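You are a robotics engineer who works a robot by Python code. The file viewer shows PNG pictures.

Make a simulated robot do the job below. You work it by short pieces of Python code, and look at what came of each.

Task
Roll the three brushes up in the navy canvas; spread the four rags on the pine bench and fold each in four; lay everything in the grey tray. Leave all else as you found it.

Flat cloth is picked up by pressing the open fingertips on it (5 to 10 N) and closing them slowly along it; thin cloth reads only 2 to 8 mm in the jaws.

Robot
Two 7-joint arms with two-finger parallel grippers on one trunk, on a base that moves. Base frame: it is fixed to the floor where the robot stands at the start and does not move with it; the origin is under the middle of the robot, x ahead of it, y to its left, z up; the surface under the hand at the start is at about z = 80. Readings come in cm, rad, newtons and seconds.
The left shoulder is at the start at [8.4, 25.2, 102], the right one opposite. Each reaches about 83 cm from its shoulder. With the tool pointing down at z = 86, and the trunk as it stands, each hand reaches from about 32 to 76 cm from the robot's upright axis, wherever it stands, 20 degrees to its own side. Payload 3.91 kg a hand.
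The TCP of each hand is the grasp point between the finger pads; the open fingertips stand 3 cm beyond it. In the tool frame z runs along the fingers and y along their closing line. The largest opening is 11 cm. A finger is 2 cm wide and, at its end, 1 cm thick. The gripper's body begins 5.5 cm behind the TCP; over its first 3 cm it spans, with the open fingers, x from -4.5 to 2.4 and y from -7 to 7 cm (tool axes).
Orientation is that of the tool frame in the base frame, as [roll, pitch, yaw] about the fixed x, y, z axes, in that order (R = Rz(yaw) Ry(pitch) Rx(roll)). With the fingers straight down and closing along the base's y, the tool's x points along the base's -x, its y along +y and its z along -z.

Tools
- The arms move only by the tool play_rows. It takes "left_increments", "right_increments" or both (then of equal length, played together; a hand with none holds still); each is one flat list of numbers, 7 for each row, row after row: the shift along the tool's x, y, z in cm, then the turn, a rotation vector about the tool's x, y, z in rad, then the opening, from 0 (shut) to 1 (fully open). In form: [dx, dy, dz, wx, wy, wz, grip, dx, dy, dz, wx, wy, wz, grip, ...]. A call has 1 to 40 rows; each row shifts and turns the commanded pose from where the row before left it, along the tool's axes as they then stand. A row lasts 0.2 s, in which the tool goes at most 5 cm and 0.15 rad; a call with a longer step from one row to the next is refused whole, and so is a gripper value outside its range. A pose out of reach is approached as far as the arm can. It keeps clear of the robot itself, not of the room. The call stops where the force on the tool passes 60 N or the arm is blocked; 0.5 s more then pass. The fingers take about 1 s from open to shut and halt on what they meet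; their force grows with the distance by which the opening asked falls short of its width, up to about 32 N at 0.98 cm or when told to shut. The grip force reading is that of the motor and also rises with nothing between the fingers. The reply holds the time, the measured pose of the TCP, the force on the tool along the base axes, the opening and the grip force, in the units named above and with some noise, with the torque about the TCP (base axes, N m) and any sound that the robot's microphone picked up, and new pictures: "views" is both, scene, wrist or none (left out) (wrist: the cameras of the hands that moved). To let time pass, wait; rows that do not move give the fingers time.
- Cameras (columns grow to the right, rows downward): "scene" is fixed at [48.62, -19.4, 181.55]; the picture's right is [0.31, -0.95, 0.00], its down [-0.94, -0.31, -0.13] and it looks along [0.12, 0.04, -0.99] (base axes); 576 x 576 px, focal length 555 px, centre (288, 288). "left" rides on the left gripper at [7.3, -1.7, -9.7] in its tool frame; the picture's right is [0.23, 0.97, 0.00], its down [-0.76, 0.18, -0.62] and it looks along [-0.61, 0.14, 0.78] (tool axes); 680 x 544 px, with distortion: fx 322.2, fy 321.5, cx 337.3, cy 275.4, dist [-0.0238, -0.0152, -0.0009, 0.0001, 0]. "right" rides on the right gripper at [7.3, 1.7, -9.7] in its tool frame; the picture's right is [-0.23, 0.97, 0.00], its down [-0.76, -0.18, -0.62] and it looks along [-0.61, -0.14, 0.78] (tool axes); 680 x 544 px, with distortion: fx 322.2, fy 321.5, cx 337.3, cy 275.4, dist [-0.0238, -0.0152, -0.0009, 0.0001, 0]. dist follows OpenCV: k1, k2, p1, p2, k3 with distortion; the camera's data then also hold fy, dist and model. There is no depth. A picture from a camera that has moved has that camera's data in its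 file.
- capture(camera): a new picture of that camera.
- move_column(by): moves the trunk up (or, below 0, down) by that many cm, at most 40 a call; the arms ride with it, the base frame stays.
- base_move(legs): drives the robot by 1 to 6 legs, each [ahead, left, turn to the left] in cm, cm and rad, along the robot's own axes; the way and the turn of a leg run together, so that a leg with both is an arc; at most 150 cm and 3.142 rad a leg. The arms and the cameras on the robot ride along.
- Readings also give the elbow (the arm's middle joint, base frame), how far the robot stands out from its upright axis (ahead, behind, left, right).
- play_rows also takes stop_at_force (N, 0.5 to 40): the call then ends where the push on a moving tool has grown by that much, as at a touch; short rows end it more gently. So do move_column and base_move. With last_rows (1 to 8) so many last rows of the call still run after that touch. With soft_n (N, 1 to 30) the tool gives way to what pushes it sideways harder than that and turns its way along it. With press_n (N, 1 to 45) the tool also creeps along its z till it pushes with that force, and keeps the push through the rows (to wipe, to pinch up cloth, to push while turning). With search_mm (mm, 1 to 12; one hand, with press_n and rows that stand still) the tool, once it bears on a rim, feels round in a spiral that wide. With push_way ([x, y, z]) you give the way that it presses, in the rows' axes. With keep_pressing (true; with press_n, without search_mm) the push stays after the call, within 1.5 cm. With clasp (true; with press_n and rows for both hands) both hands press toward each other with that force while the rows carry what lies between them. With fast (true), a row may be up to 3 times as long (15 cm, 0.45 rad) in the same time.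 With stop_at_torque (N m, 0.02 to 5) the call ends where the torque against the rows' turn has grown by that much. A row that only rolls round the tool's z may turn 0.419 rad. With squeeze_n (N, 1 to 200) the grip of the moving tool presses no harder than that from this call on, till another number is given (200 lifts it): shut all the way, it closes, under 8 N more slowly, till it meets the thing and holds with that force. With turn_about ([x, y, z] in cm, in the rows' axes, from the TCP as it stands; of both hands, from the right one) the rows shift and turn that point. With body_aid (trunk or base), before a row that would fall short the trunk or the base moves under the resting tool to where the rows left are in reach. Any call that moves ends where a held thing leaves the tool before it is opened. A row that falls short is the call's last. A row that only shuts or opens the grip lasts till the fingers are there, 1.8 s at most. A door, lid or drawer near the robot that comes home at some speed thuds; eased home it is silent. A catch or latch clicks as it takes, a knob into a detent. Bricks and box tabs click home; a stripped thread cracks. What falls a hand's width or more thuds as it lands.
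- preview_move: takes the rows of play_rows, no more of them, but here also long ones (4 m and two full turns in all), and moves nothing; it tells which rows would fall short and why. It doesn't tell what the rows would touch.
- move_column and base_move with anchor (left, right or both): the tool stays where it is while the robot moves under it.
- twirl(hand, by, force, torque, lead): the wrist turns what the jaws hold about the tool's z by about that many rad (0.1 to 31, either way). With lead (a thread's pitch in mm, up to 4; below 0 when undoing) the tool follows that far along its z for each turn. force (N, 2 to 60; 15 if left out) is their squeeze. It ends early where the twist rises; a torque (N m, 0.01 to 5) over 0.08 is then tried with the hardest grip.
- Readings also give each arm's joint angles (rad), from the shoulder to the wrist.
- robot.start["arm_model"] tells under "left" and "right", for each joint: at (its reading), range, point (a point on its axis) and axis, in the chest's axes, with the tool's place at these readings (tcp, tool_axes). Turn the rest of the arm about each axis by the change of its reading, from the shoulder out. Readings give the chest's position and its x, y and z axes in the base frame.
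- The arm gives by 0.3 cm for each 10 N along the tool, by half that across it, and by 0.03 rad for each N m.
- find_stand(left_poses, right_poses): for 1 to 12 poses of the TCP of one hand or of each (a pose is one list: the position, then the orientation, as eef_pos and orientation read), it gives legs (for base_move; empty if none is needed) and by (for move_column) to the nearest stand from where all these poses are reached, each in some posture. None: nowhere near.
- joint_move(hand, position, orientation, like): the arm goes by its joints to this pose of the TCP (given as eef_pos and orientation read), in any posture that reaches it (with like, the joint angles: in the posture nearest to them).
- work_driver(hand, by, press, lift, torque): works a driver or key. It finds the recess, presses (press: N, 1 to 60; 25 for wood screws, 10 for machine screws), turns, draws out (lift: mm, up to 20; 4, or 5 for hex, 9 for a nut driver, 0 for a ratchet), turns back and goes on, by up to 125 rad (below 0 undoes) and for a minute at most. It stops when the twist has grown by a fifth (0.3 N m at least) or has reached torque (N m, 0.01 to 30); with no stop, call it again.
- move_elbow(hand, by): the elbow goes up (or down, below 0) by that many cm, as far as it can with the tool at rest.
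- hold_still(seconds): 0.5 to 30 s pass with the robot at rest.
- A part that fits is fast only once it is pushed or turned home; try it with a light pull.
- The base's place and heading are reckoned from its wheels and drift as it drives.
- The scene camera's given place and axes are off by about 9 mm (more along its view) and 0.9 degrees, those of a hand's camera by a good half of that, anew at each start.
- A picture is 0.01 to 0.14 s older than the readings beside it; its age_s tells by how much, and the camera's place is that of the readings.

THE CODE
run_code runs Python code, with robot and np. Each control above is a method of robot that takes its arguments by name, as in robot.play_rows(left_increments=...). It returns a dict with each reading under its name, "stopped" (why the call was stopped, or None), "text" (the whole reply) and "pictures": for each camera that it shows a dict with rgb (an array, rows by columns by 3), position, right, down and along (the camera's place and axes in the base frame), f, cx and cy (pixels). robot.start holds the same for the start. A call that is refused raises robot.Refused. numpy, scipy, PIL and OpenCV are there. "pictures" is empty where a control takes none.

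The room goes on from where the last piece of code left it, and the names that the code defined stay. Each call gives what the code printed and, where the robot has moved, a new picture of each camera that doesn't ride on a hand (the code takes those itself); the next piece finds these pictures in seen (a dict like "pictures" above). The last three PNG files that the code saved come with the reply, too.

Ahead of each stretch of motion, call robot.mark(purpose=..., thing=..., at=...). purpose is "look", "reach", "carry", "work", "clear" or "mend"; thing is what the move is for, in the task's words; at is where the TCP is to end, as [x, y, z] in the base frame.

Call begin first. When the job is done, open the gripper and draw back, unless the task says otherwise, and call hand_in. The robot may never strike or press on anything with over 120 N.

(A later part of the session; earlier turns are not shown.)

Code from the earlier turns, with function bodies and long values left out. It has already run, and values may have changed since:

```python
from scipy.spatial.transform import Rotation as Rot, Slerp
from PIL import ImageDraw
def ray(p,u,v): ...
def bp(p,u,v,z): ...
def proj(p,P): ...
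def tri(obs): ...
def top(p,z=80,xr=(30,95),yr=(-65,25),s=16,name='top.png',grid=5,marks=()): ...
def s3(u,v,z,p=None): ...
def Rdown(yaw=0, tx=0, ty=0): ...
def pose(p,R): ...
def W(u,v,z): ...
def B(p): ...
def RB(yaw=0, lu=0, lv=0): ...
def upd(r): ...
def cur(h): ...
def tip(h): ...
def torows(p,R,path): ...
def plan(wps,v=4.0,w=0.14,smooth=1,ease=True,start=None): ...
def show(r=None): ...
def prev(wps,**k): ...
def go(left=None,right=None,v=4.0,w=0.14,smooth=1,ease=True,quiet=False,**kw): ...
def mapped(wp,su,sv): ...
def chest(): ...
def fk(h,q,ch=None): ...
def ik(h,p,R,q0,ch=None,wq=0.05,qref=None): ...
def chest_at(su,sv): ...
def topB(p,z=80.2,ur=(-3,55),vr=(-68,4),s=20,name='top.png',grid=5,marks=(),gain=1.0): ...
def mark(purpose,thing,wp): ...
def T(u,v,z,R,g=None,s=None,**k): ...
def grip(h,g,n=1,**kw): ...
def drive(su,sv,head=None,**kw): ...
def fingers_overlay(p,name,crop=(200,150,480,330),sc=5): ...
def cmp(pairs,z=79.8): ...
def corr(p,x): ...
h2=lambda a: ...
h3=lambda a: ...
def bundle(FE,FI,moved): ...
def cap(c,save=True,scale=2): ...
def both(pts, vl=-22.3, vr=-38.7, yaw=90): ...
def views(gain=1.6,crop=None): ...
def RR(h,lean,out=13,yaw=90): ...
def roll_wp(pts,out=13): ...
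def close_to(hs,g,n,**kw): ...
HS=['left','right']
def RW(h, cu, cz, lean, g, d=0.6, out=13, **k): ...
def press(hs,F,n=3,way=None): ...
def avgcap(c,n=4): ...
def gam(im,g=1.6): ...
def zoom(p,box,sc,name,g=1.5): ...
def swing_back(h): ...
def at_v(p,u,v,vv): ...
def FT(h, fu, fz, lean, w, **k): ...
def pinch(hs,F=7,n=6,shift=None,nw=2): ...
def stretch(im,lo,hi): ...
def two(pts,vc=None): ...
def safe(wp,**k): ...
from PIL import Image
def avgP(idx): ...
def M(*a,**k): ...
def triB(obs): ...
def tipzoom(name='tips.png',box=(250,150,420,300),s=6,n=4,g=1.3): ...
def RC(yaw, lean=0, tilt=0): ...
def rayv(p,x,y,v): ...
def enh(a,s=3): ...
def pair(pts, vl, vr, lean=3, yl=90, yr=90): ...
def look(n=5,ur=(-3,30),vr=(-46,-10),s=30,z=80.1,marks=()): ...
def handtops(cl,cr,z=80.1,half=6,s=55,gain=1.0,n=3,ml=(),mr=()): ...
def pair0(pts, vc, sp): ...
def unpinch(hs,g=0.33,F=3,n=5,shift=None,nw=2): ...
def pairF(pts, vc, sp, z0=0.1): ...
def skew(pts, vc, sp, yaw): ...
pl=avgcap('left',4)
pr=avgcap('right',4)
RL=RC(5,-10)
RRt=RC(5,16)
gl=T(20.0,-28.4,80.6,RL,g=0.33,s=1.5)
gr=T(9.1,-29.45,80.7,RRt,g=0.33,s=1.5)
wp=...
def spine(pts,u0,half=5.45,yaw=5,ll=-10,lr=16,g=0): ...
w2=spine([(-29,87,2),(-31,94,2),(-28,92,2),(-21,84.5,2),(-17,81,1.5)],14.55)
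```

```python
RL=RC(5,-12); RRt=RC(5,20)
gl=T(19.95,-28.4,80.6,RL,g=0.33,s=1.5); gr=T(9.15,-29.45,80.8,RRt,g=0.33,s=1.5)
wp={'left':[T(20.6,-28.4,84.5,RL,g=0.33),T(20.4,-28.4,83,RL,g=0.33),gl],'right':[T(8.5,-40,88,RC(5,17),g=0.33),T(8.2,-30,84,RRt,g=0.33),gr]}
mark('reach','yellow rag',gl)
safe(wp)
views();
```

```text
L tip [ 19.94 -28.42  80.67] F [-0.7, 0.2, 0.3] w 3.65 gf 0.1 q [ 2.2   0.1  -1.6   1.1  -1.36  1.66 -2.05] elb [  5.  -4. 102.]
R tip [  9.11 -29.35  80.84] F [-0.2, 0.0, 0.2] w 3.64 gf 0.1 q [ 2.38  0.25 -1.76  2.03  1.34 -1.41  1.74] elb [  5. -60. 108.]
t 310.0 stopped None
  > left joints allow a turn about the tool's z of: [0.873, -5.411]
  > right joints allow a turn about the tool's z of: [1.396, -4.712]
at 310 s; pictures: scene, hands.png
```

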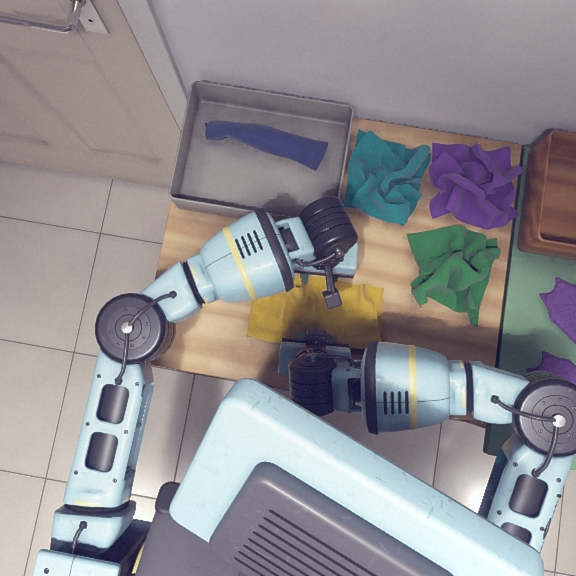

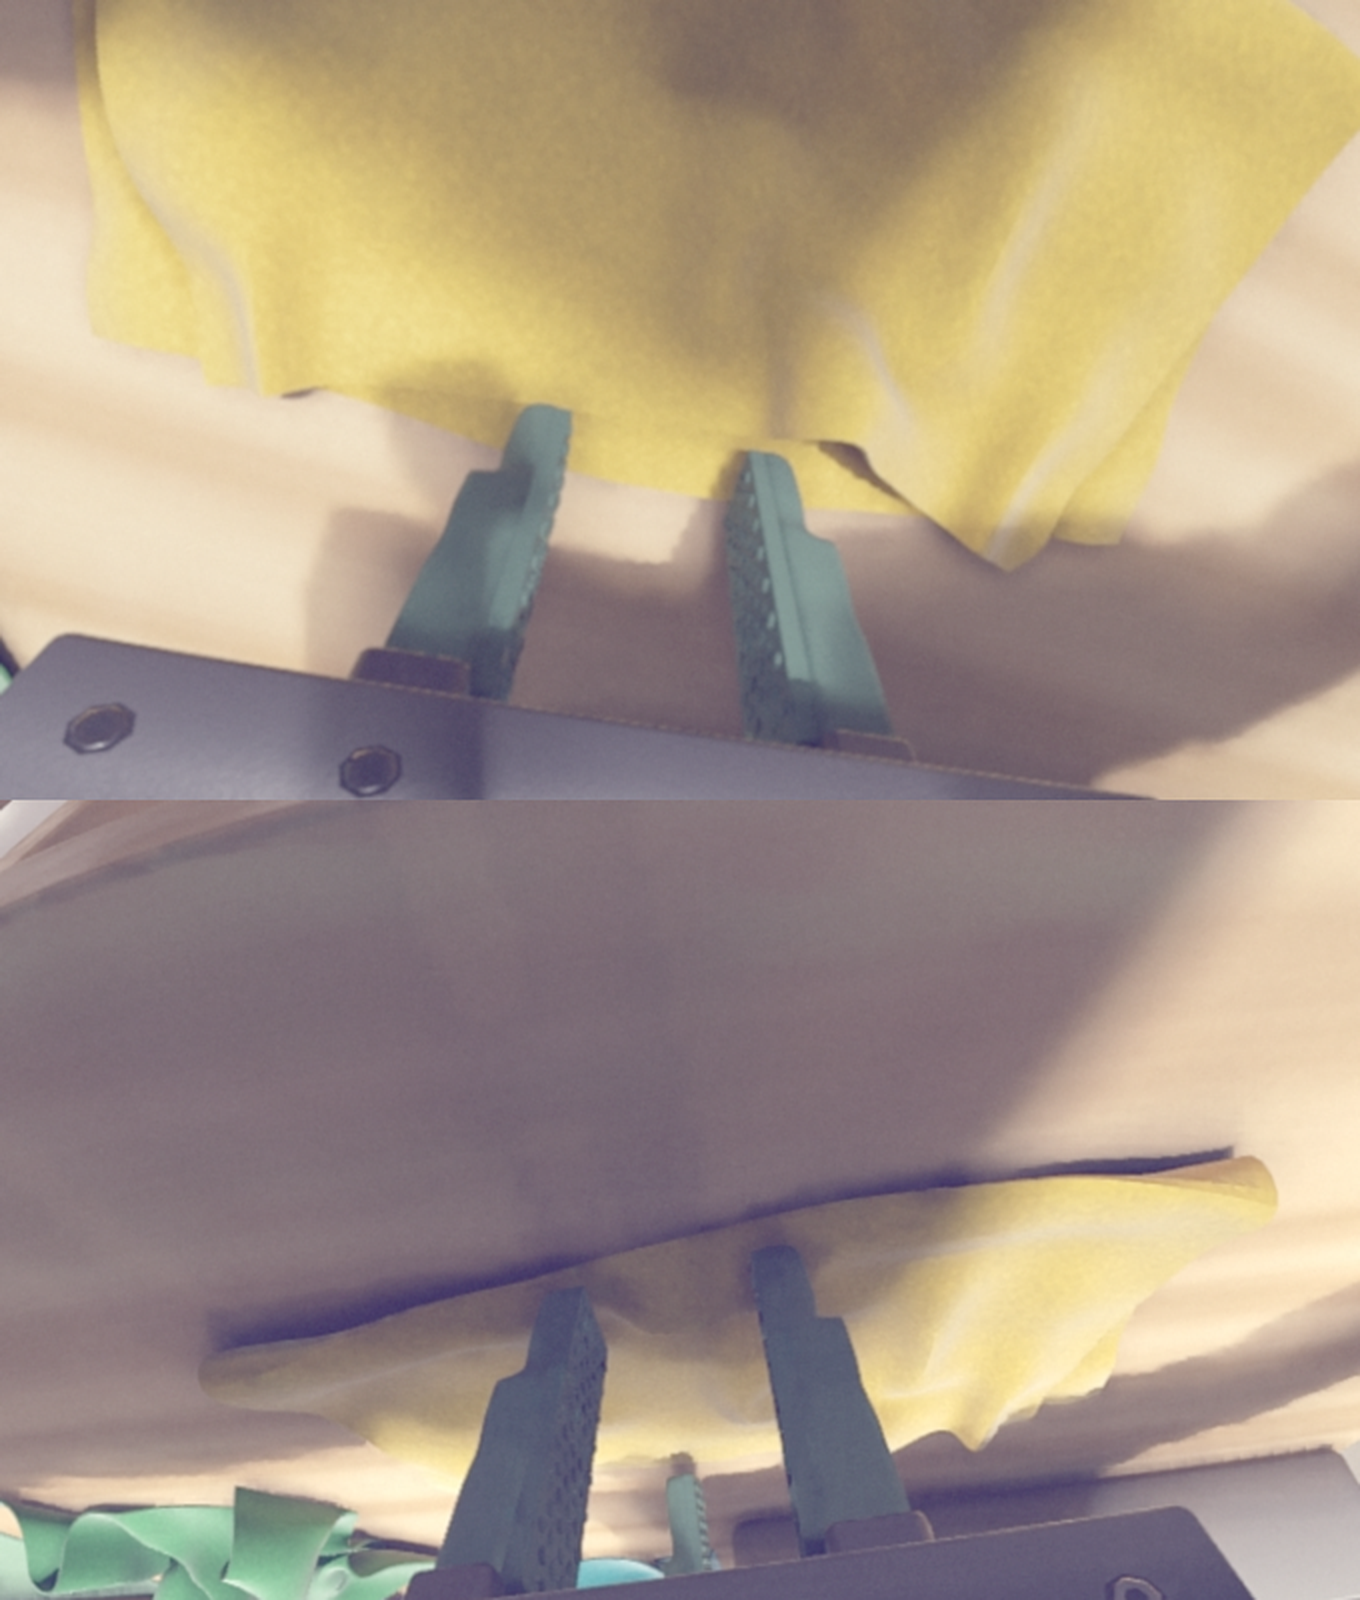

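```python
pl=avgcap('left',8); pr=avgcap('right',8)
a=topB(pl,80.25,(16,23),(-33,-23),100,None); b=topB(pr,80.3,(5.5,12.5),(-34,-24),100,None)
def gridimg(a,u1,v1,s):
    a=a.astype(float); lo=np.percentile(a,2,axis=(0,1)); hi=np.percentile(a,99,axis=(0,1)); a=np.clip((a-lo)/(hi-lo),0,1)
    I=Image.fromarray((a*255).astype('uint8')); d=ImageDraw.Draw(I,'RGBA')
    for k in range(int(np.floor(u1)),int(u1-I.size[1]/s),-1): d.line([(0,(u1-k)*s),(25,(u1-k)*s)],fill=(255,0,0,255)); d.text((28,(u1-k)*s-8),str(k),fill=(255,0,0,255),font_size=16)
    for k in range(int(np.floor(v1)),int(v1-I.size[0]/s),-1): d.line([((v1-k)*s,0),((v1-k)*s,20)],fill=(255,0,0,255)); d.text(((v1-k)*s+3,20),str(k),fill=(255,0,0,255),font_size=16)
    return np.array(I)
Image.fromarray(np.vstack([gridimg(a,23,-23,100),gridimg(b,12.5,-24,100)])).save('z.png')
```

```text
at 310 s; pictures: z.png
```

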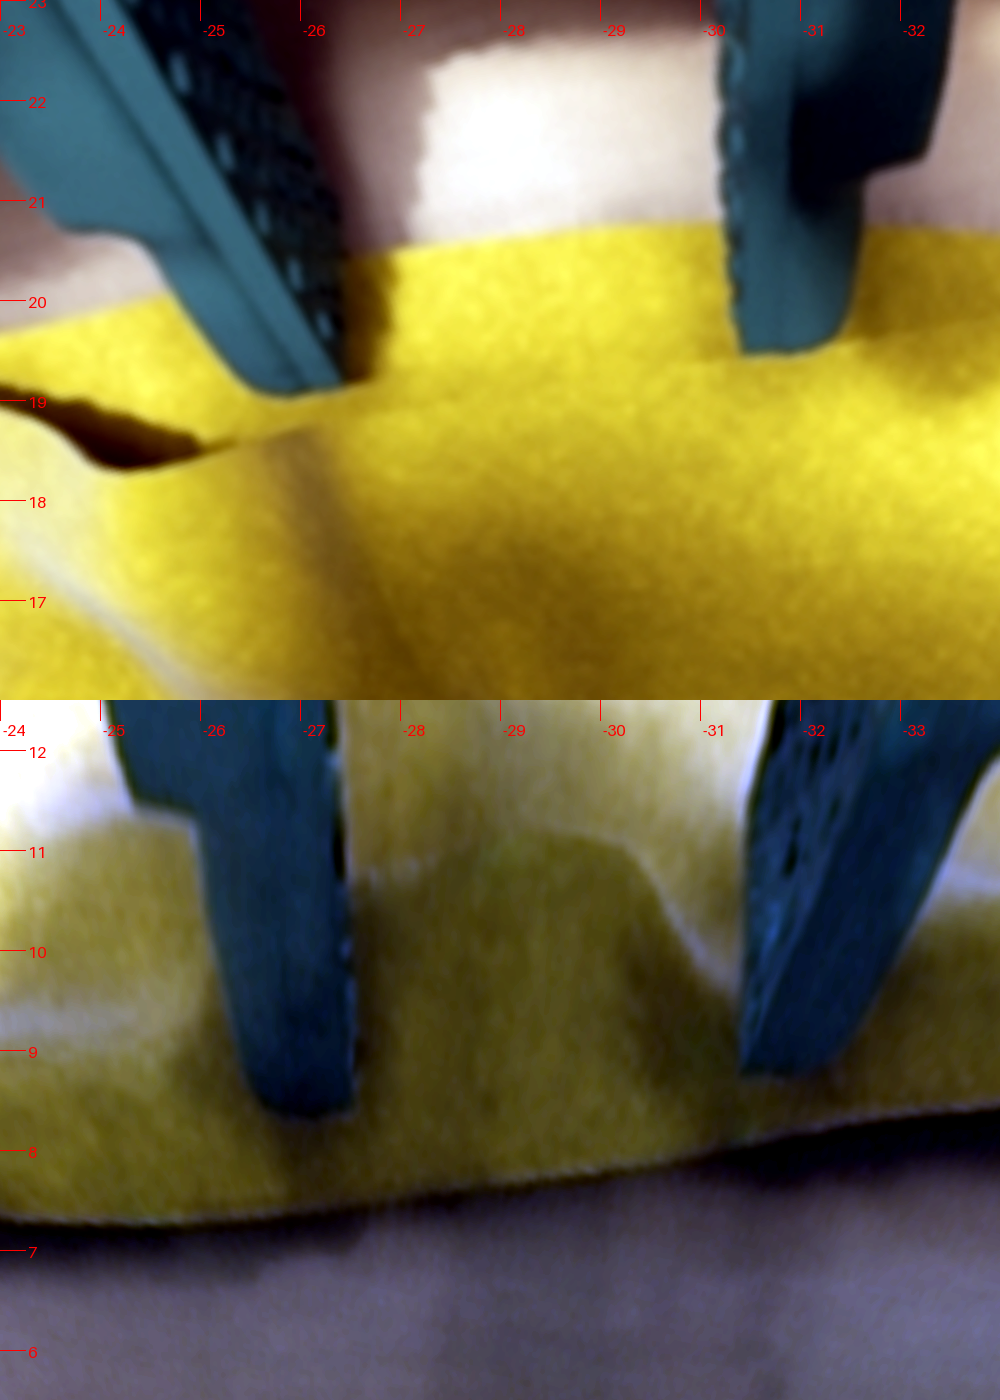

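```python
pinch(HS,F=8,n=5,nw=2)
views();
```

```text
L tip [ 19.66 -28.46  79.91] F [-0.1, 0.6, 8.0] w 0.41 gf 11.7 q [ 2.19  0.1  -1.6   1.11 -1.36  1.65 -2.05] elb [  5.  -4. 102.]
R tip [  9.38 -29.26  80.39] F [-0.2, 0.6, 8.0] w 0.21 gf 21.5 q [ 2.36  0.26 -1.76  2.03  1.32 -1.4   1.74] elb [  4. -60. 107.]
t 322.1 stopped None
  > left joints allow a turn about the tool's z of: [0.873, -5.411]
  > right joints allow a turn about the tool's z of: [1.571, -4.712]
at 322 s; pictures: scene, hands.png
```

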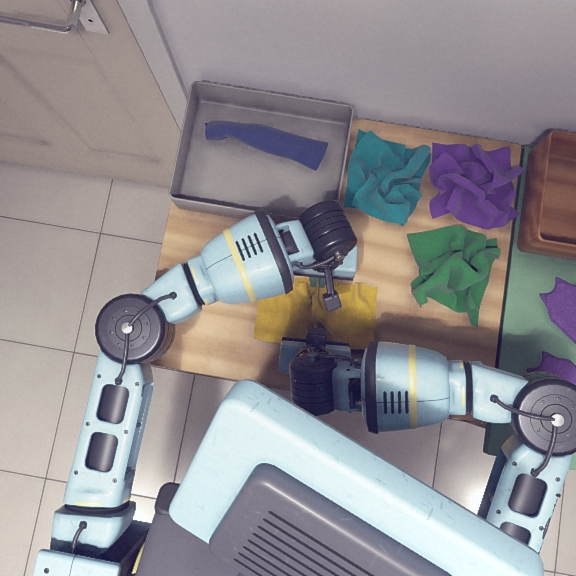

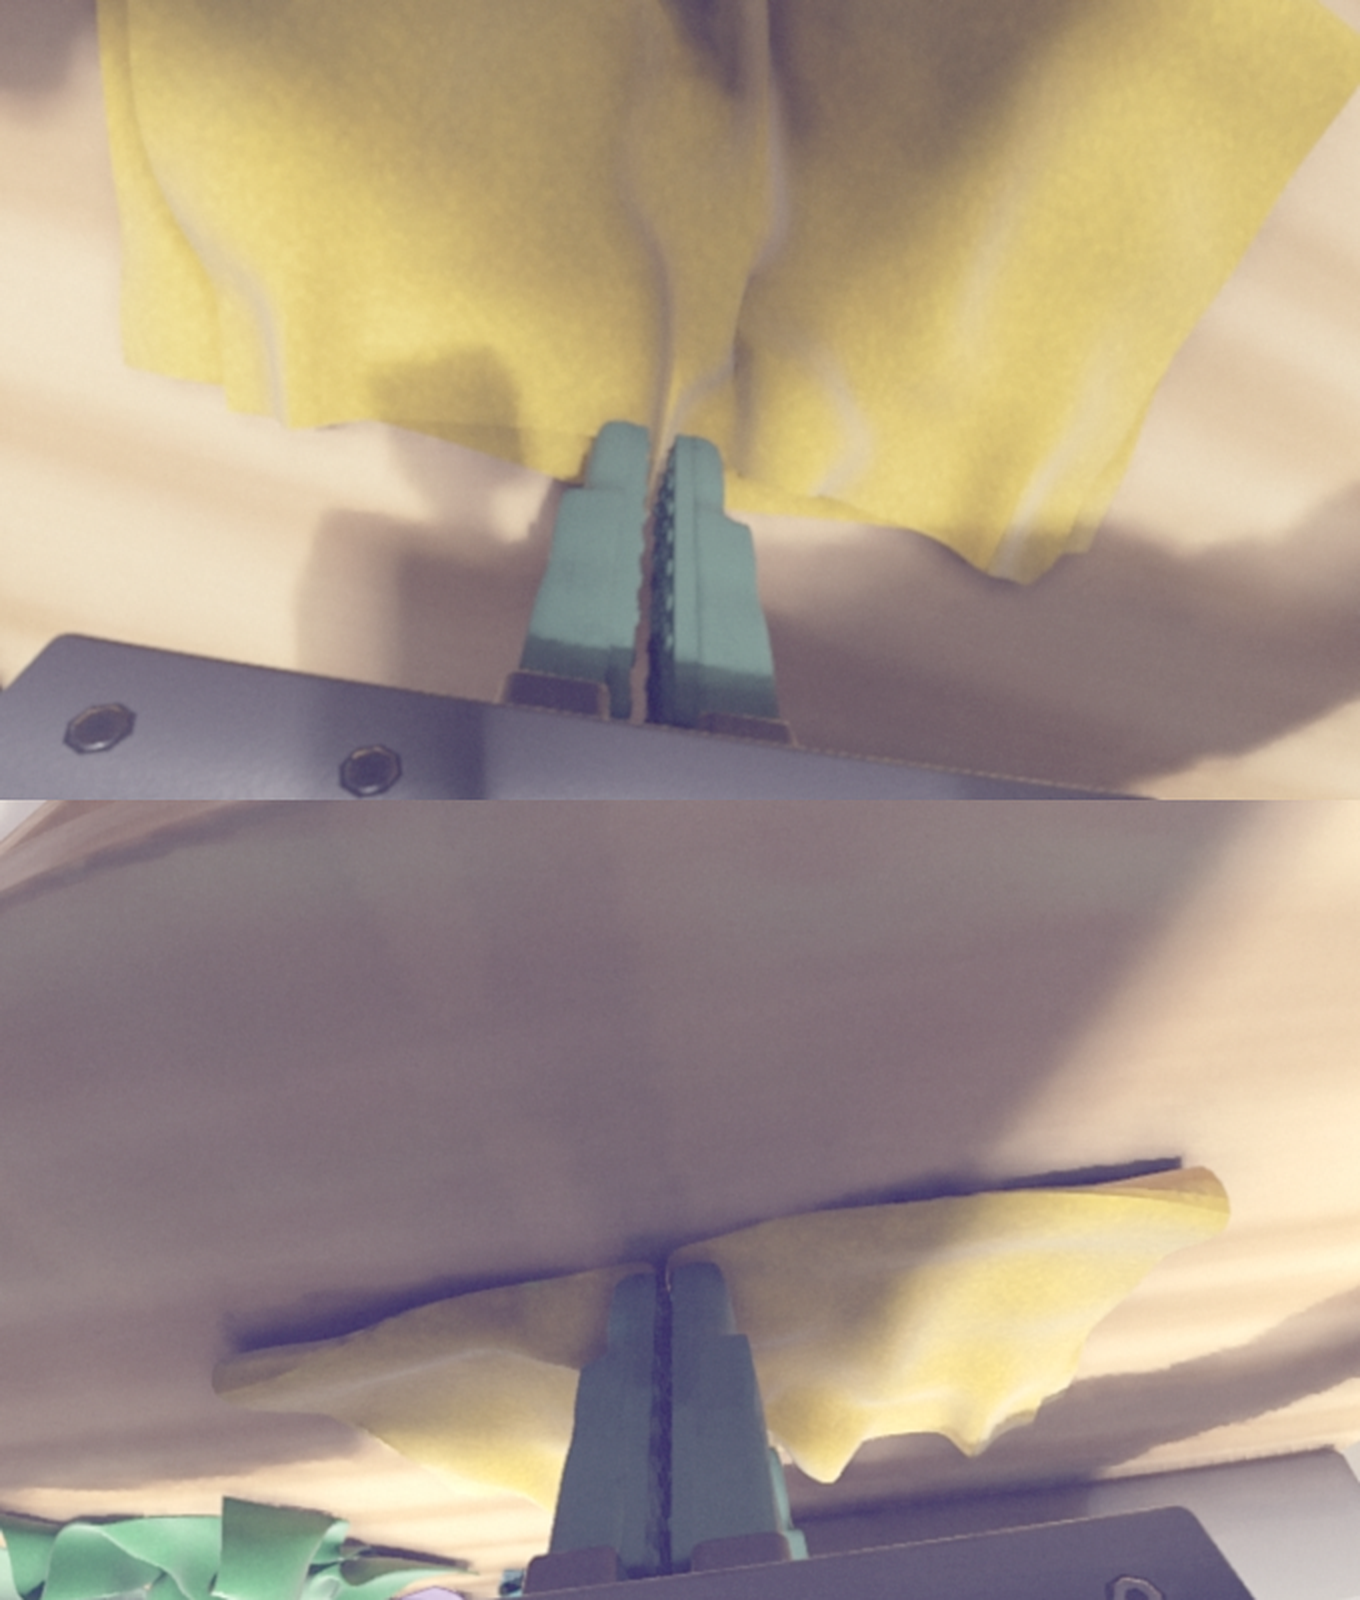

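```python
def spine(pts,u0,half=5.2,yaw=5,ll=-12,lr=20,g=0,dz=0.45):
    L=[];R=[]; a=np.radians(yaw)
    for v,z,s in pts:
        L.append(T(u0+half*np.cos(a),v+half*np.sin(a),z,RC(yaw,ll),g=g,s=s)); R.append(T(u0-half*np.cos(a),v-half*np.sin(a),z+dz,RC(yaw,lr),g=g,s=s))
    return {'left':L,'right':R}
wp=spine([(-28.9,87,2),(-30,93.3,2)],14.5)
mark('work','yellow rag',T(19.7,-17,81,RL))
safe(wp)
views(); ps=look()
```

```text
L tip [ 19.76 -29.52  92.84] F [-0.9, 0.0, 0.0] w 0.4 gf 10.9 q [ 2.38  0.03 -1.49  0.96 -1.26  1.86 -2.06] elb [  4.  -6. 108.]
R tip [  9.43 -30.5   93.33] F [0.0, 0.2, -0.2] w 0.21 gf 20.9 q [ 2.55  0.31 -1.56  1.98  1.6  -1.56  1.59] elb [  2. -62. 114.]
t 324.4 stopped None
  > left joints allow a turn about the tool's z of: [0.873, -5.411]
  > right joints allow a turn about the tool's z of: [1.396, -4.538]
at 326 s; pictures: scene, hands.png, top.png
```

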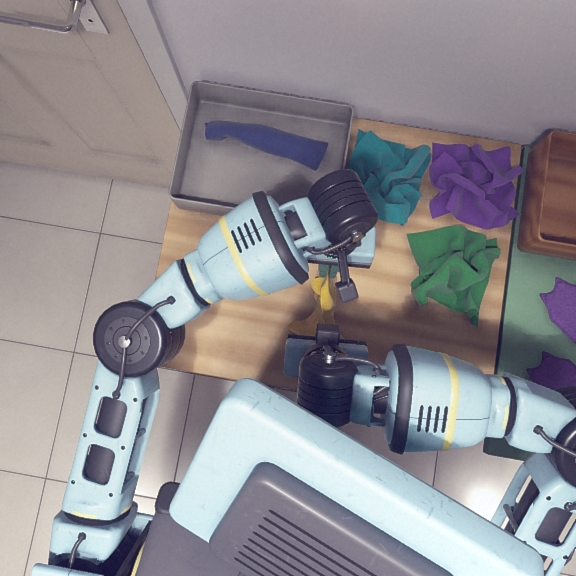

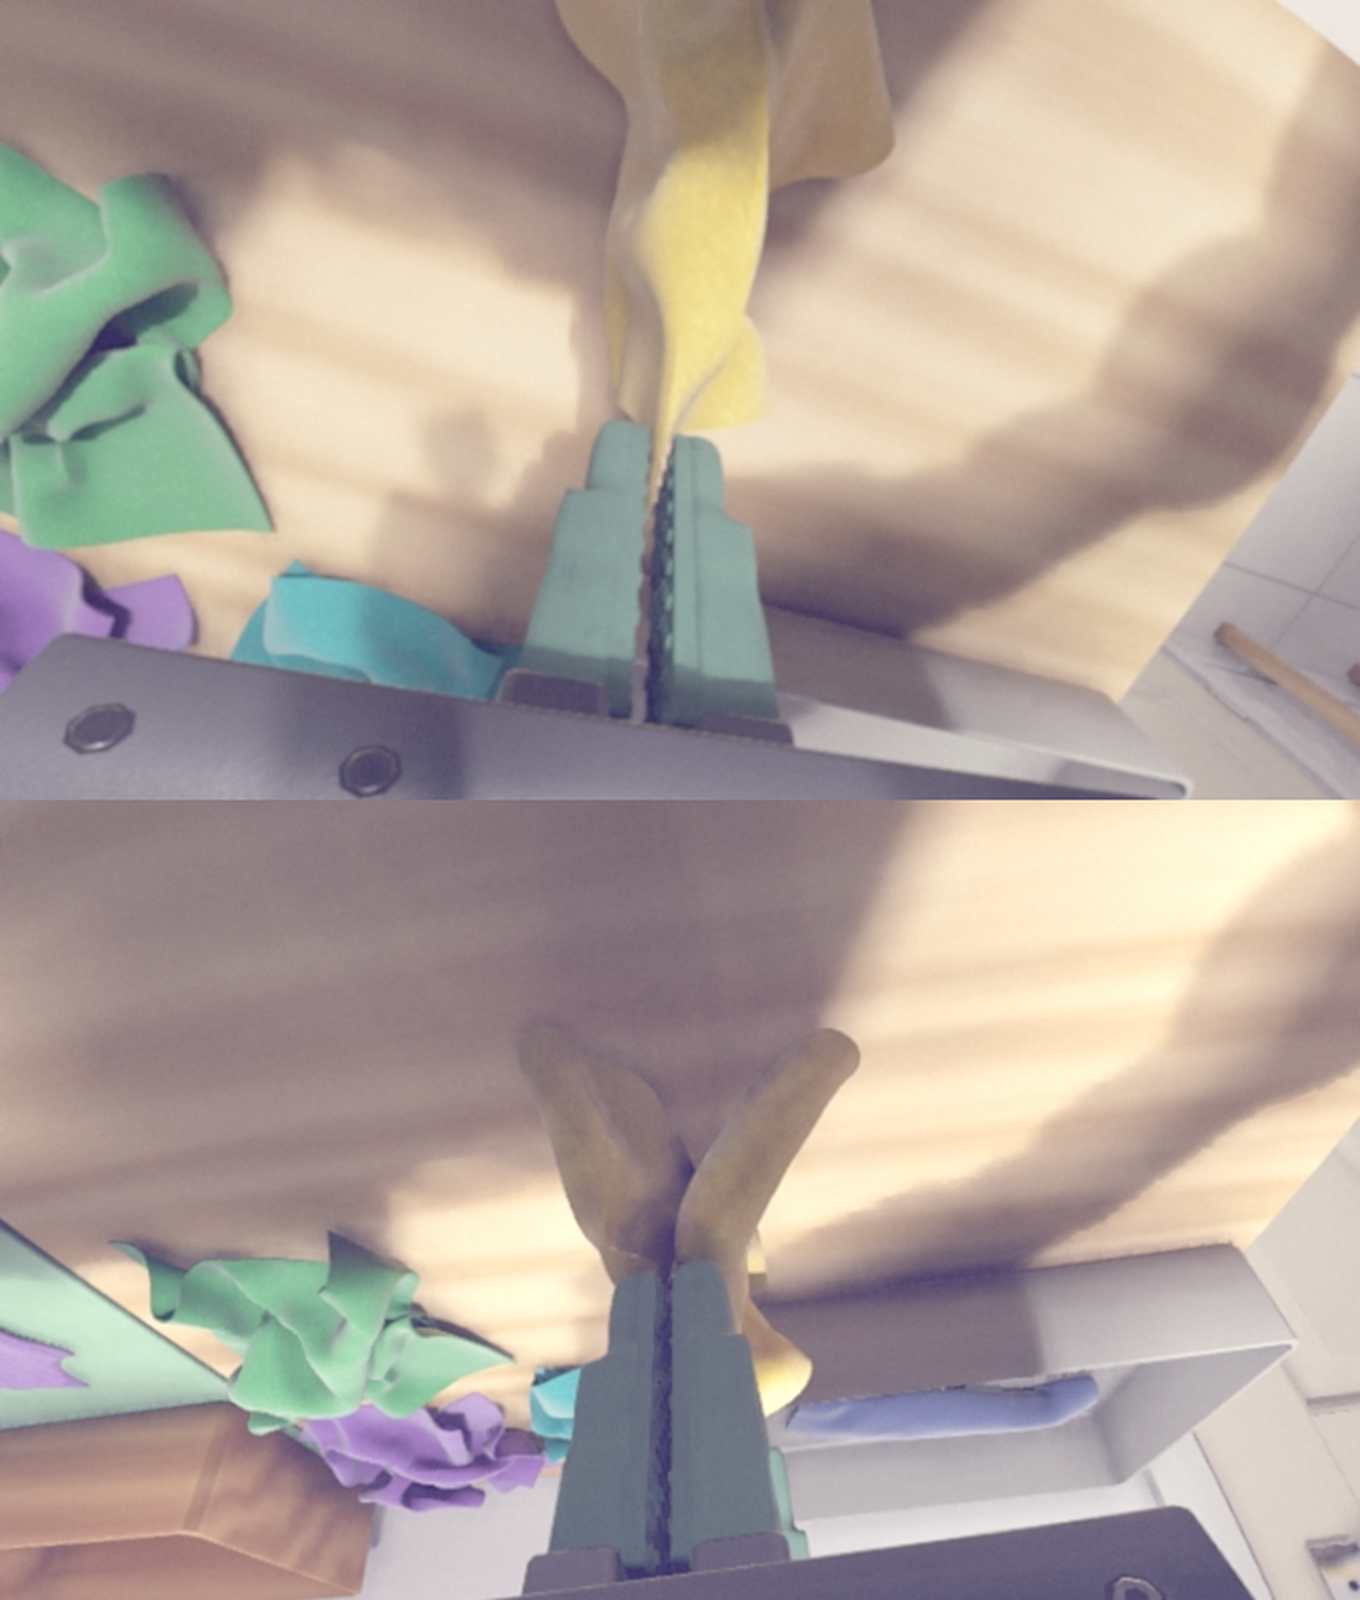

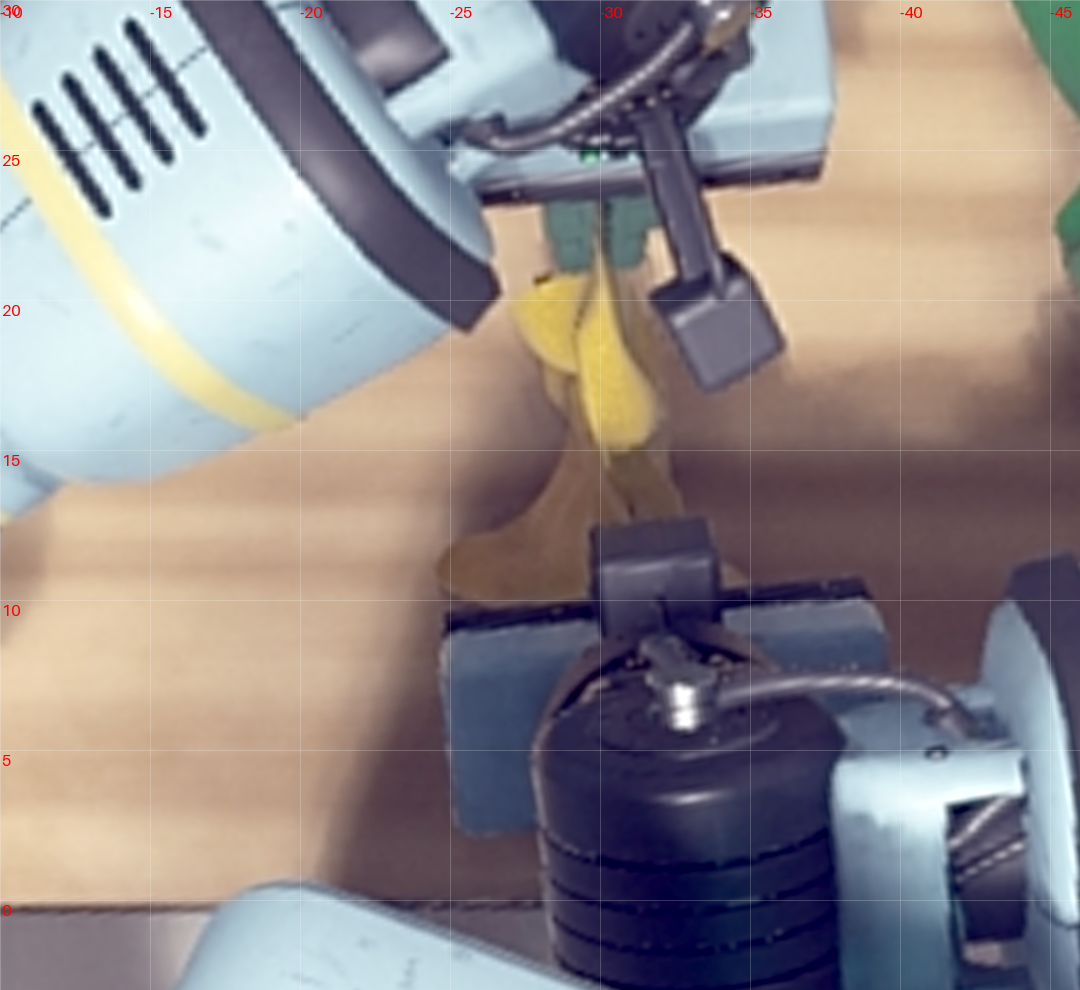

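```python
def spine(pts,u0,half=5.2,yaw=5,ll=-12,lr=20,g=0,dz=0.45):
    L=[];R=[]; a=np.radians(yaw)
    for q in pts:
        v,z,s,t=q[:4]; gg=q[4] if len(q)>4 else g
        Rt=Rot.from_rotvec(-np.radians(t)*(W(np.cos(a),np.sin(a),0)-W(0,0,0)))
        L.append(T(u0+half*np.cos(a),v+half*np.sin(a),z,Rt*RC(yaw,ll),g=gg,s=s)); R.append(T(u0-half*np.cos(a),v-half*np.sin(a),z+dz,Rt*RC(yaw,lr),g=gg,s=s))
    return {'left':L,'right':R}
for t in (15,25,35):
    wp=spine([(-33,92,2,t*.7),(-31,90.3,1.5,t),(-26,88.8,2,t),(-21,86,2,t),(-17.5,83,1.5,t),(-16,81.6,1,t)],14.5)
    print(t,B(W(0,0,0)+wp['left'][-1]['R'].apply([0,0,-10])),prev(wp)[:300])
```

```text
15 [1.85 2.7  9.45] right hand would fall short: row 13 (row 13: the arm would meet the robot's body; short by 1.2 cm and 0.0 rad; the last pose is in reach with the trunk moved by 5.0 cm; with body_aid the robot looks for a place from which the rows are in reach)
25 [1.71 4.3  8.87] right hand would fall short: row 11, 13, 14, 15, 16, 17, 18, 19 (row 11: the arm would meet the robot's body; short by 1.3 cm and 0.0 rad; no clear posture reaches the last pose from here; it does with the base 7.1 cm ahead and 7.1 to the left; it does with the tool turned by [0.454, 0.192, 0.157] r
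35 [1.58 5.77 8.01] right hand would fall short: row 11, 12, 13, 14, 15, 16, 17, 18, 19, 20, 21 (row 11: the arm would meet the robot's body; short by 1.2 cm and 0.0 rad; no clear posture reaches the last pose from here; it does with the base 0.0 cm ahead and 10.0 to the left and the trunk moved by 15.0; it does with t
at 326 s; pictures: scene
```

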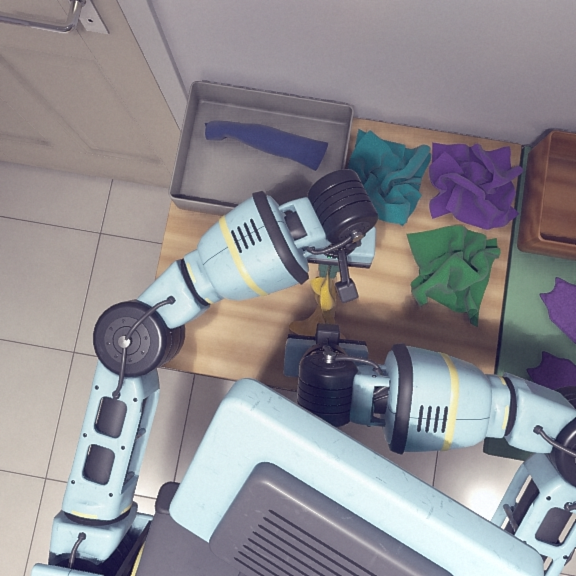

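```python
def spine(pts,u0,half=5.2,yaw=5,ll=-12,lr=20,g=0,dz=0.45,fl=0.0):
    L=[];R=[]; a=np.radians(yaw)
    for q in pts:
        v,z,s,t=q[:4]; gg=q[4] if len(q)>4 else g
        ax=W(np.cos(a),np.sin(a),0)-W(0,0,0); Rt=Rot.from_rotvec(-np.radians(t)*ax); Rl=Rot.from_rotvec(-np.radians(t*fl)*ax)
        L.append(T(u0+half*np.cos(a),v+half*np.sin(a),z,Rl*RC(yaw,ll),g=gg,s=s)); R.append(T(u0-half*np.cos(a),v-half*np.sin(a),z+dz,Rt*RC(yaw,lr),g=gg,s=s))
    return {'left':L,'right':R}
for t,fl,u0 in ((-30,0,13.5),(-30,0.3,13.5),(-25,0,14.5)):
    wp=spine([(-25.5,92.3,2,t*.6),(-27,90.3,1.5,t),(-31.5,88.8,2,t),(-36,86,2,t),(-39,83,1.5,t),(-40.3,81.6,1,t)],u0,fl=fl)
    print(t,fl,prev(wp)[:300])
```

```text
-30 0 left hand would fall short: row 17, 18 (row 17: the arm would meet the robot's body; short by 0.5 cm and 0.0 rad; no clear posture reaches the last pose from here; it does with the base 0.0 cm ahead and -10.0 to the left; it does with the tool turned by [-0.244, -0.052, 0.052] rad about the base axe
-30 0.3 left hand would fall short: row 13, 14, 15, 16, 17, 18 (row 13: the arm would meet the robot's body; short by 0.8 cm and 0.0 rad; no clear posture reaches the last pose from here; it does with the base 0.0 cm ahead and -10.0 to the left; it does with the tool turned by [-0.489, -0.14, 0.105] rad abo
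-25 0 left hand would fall short: row 15, 16, 17 (row 15: the arm would meet the robot's body; short by 0.7 cm and 0.0 rad; no clear posture reaches the last pose from here; it does with the base 0.0 cm ahead and -10.0 to the left; it does with the tool turned by [-0.14, -0.227, 0.035] rad about the base
at 326 s; pictures: scene
```

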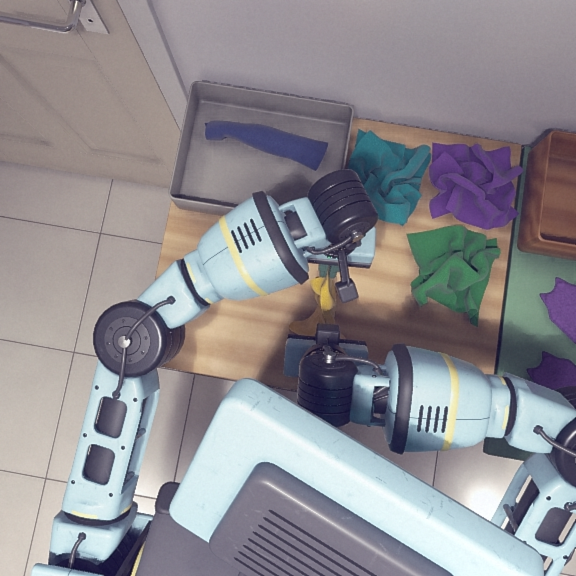

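```python
t=-28
wp=spine([(-22,92.5,2.5,t*.6),(-23,90.3,1.5,t),(-27.5,88.8,2,t),(-32,86,2,t),(-35,83,1.5,t),(-36.3,81.6,1,t)],13.8)
mark('work','yellow rag',wp['left'][-1])
safe(wp)
views(); ps=look()
```

```text
L tip [ 18.97 -35.84  81.57] F [-0.9, 0.4, 0.4] w 0.4 gf 10.8 q [ 2.23 -0.12 -1.63  0.9  -1.3   1.65 -2.04] elb [  4. -11. 103.]
R tip [  8.68 -36.7   81.93] F [0.0, -0.2, 0.4] w 0.21 gf 21.4 q [ 2.15  0.84 -1.6   2.32  1.22 -1.03  1.57] elb [ -4. -77. 101.]
t 330.1 stopped None
  > left joints allow a turn about the tool's z of: [0.873, -4.887]
  > right joints allow a turn about the tool's z of: [1.571, -5.061]
at 330 s; pictures: scene, hands.png, top.png
```

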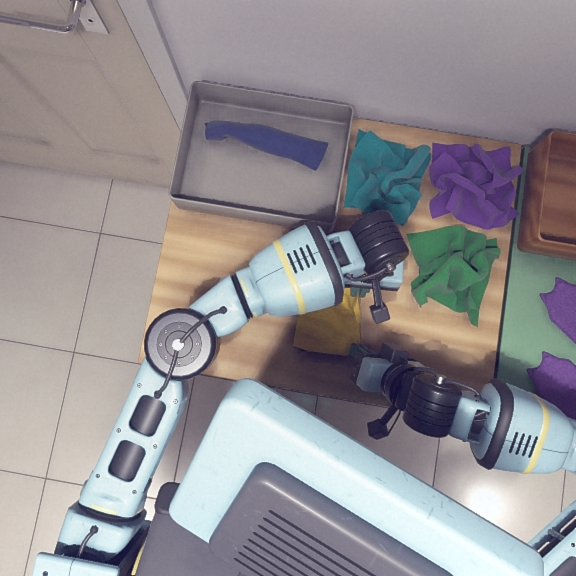

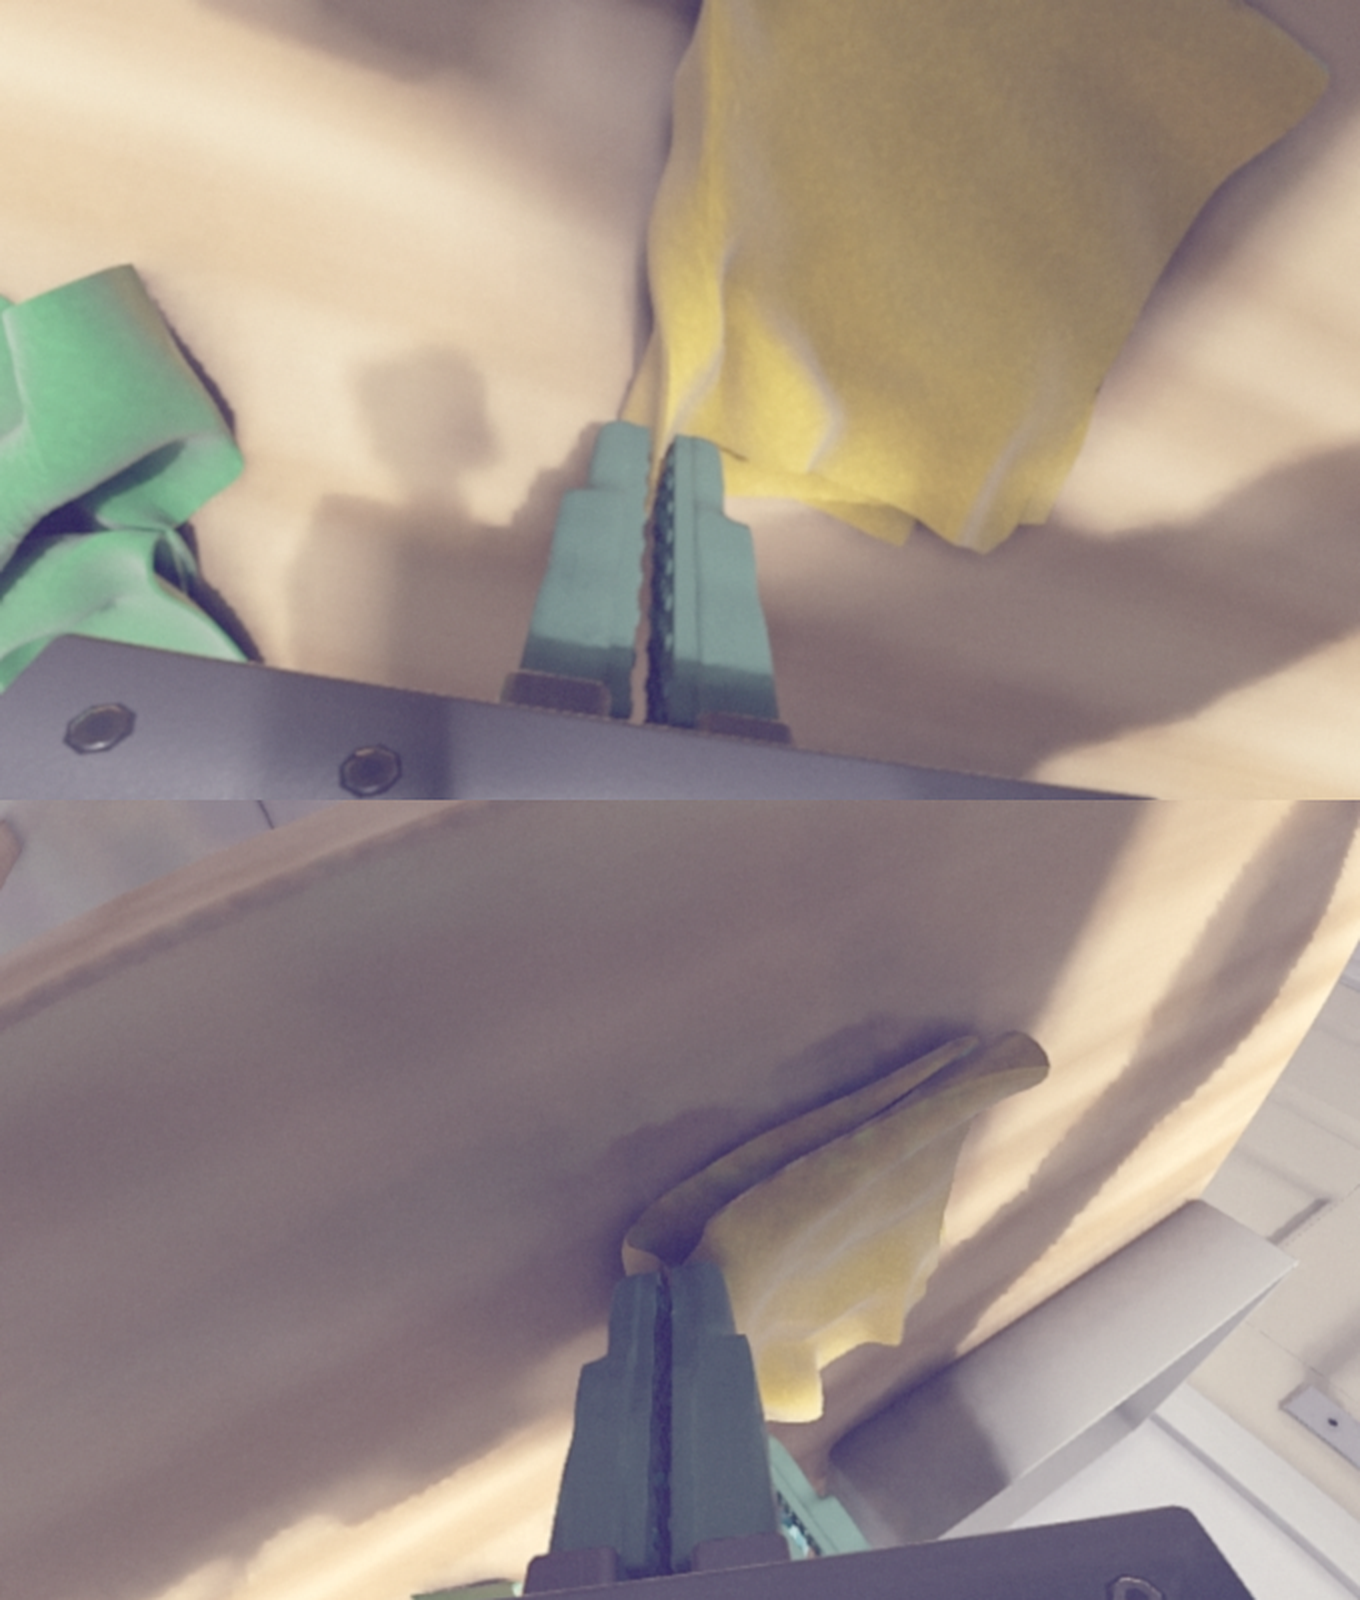

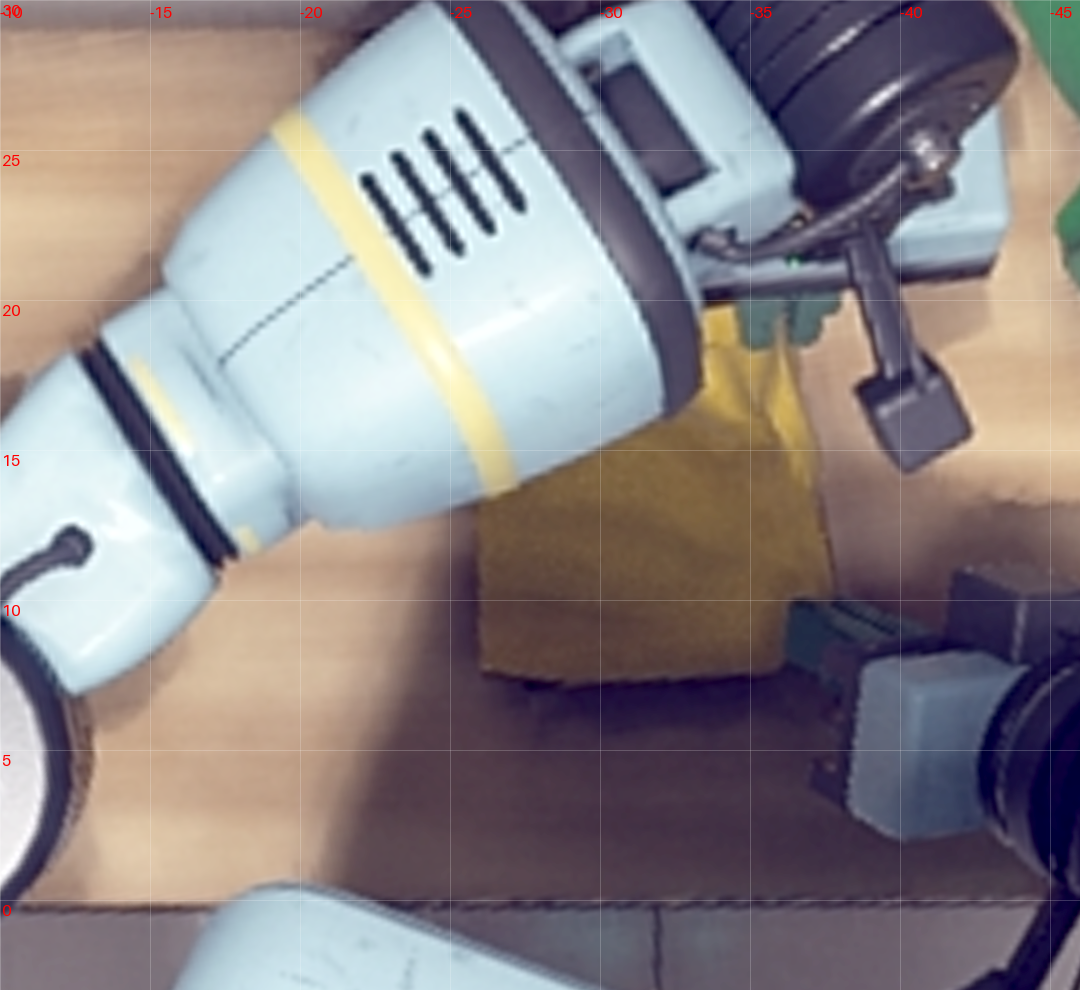

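```python
w=spine([(-36.5,81.7,0.5,t,0.2),(-37.3,84.3,2,t,0.25)],13.8)
for h in HS: w[h][0]['n']=3
mark('clear','yellow rag',T(14,-36,86,RC(3)))
w['left']+=[T(17.5,-36.3,86,RC(4,-7),g=0.33),T(13.8,-36,85.5,RC(3),g=0.36)]
w['right']+=[T(9,-48,89,RB(0,-10,-15),g=0.3),T(11,-56,91,RC(0),g=0.3)]
safe(w)
pl=avgcap('left',4); pr=avgcap('right',4)
enh(pl['rgb'][:400],2).save('l.png'); enh(pr['rgb'][:400],2).save('r.png')
topB(pl,80.8,(4,24),(-42,-22),50,'tl.png',gain=1.2,grid=2)
```

```text
L tip [ 13.88 -36.03  85.59] F [-0.7, 0.2, -0.2] w 3.96 gf 0.0 q [ 2.37  0.02 -1.64  1.4  -1.36  1.53 -1.73] elb [  5.  -6. 108.]
R tip [ 10.96 -56.01  91.07] F [-0.2, 0.3, -0.2] w 3.32 gf 0.1 q [ 2.48  0.96 -1.6   1.96  1.82 -1.71  1.02] elb [ -7. -80. 108.]
t 333.2 stopped None
  > left joints allow a turn about the tool's z of: [1.222, -5.061]
  > right joints allow a turn about the tool's z of: [1.92, -4.014]
at 333 s; pictures: scene, l.png, r.png, tl.png
```

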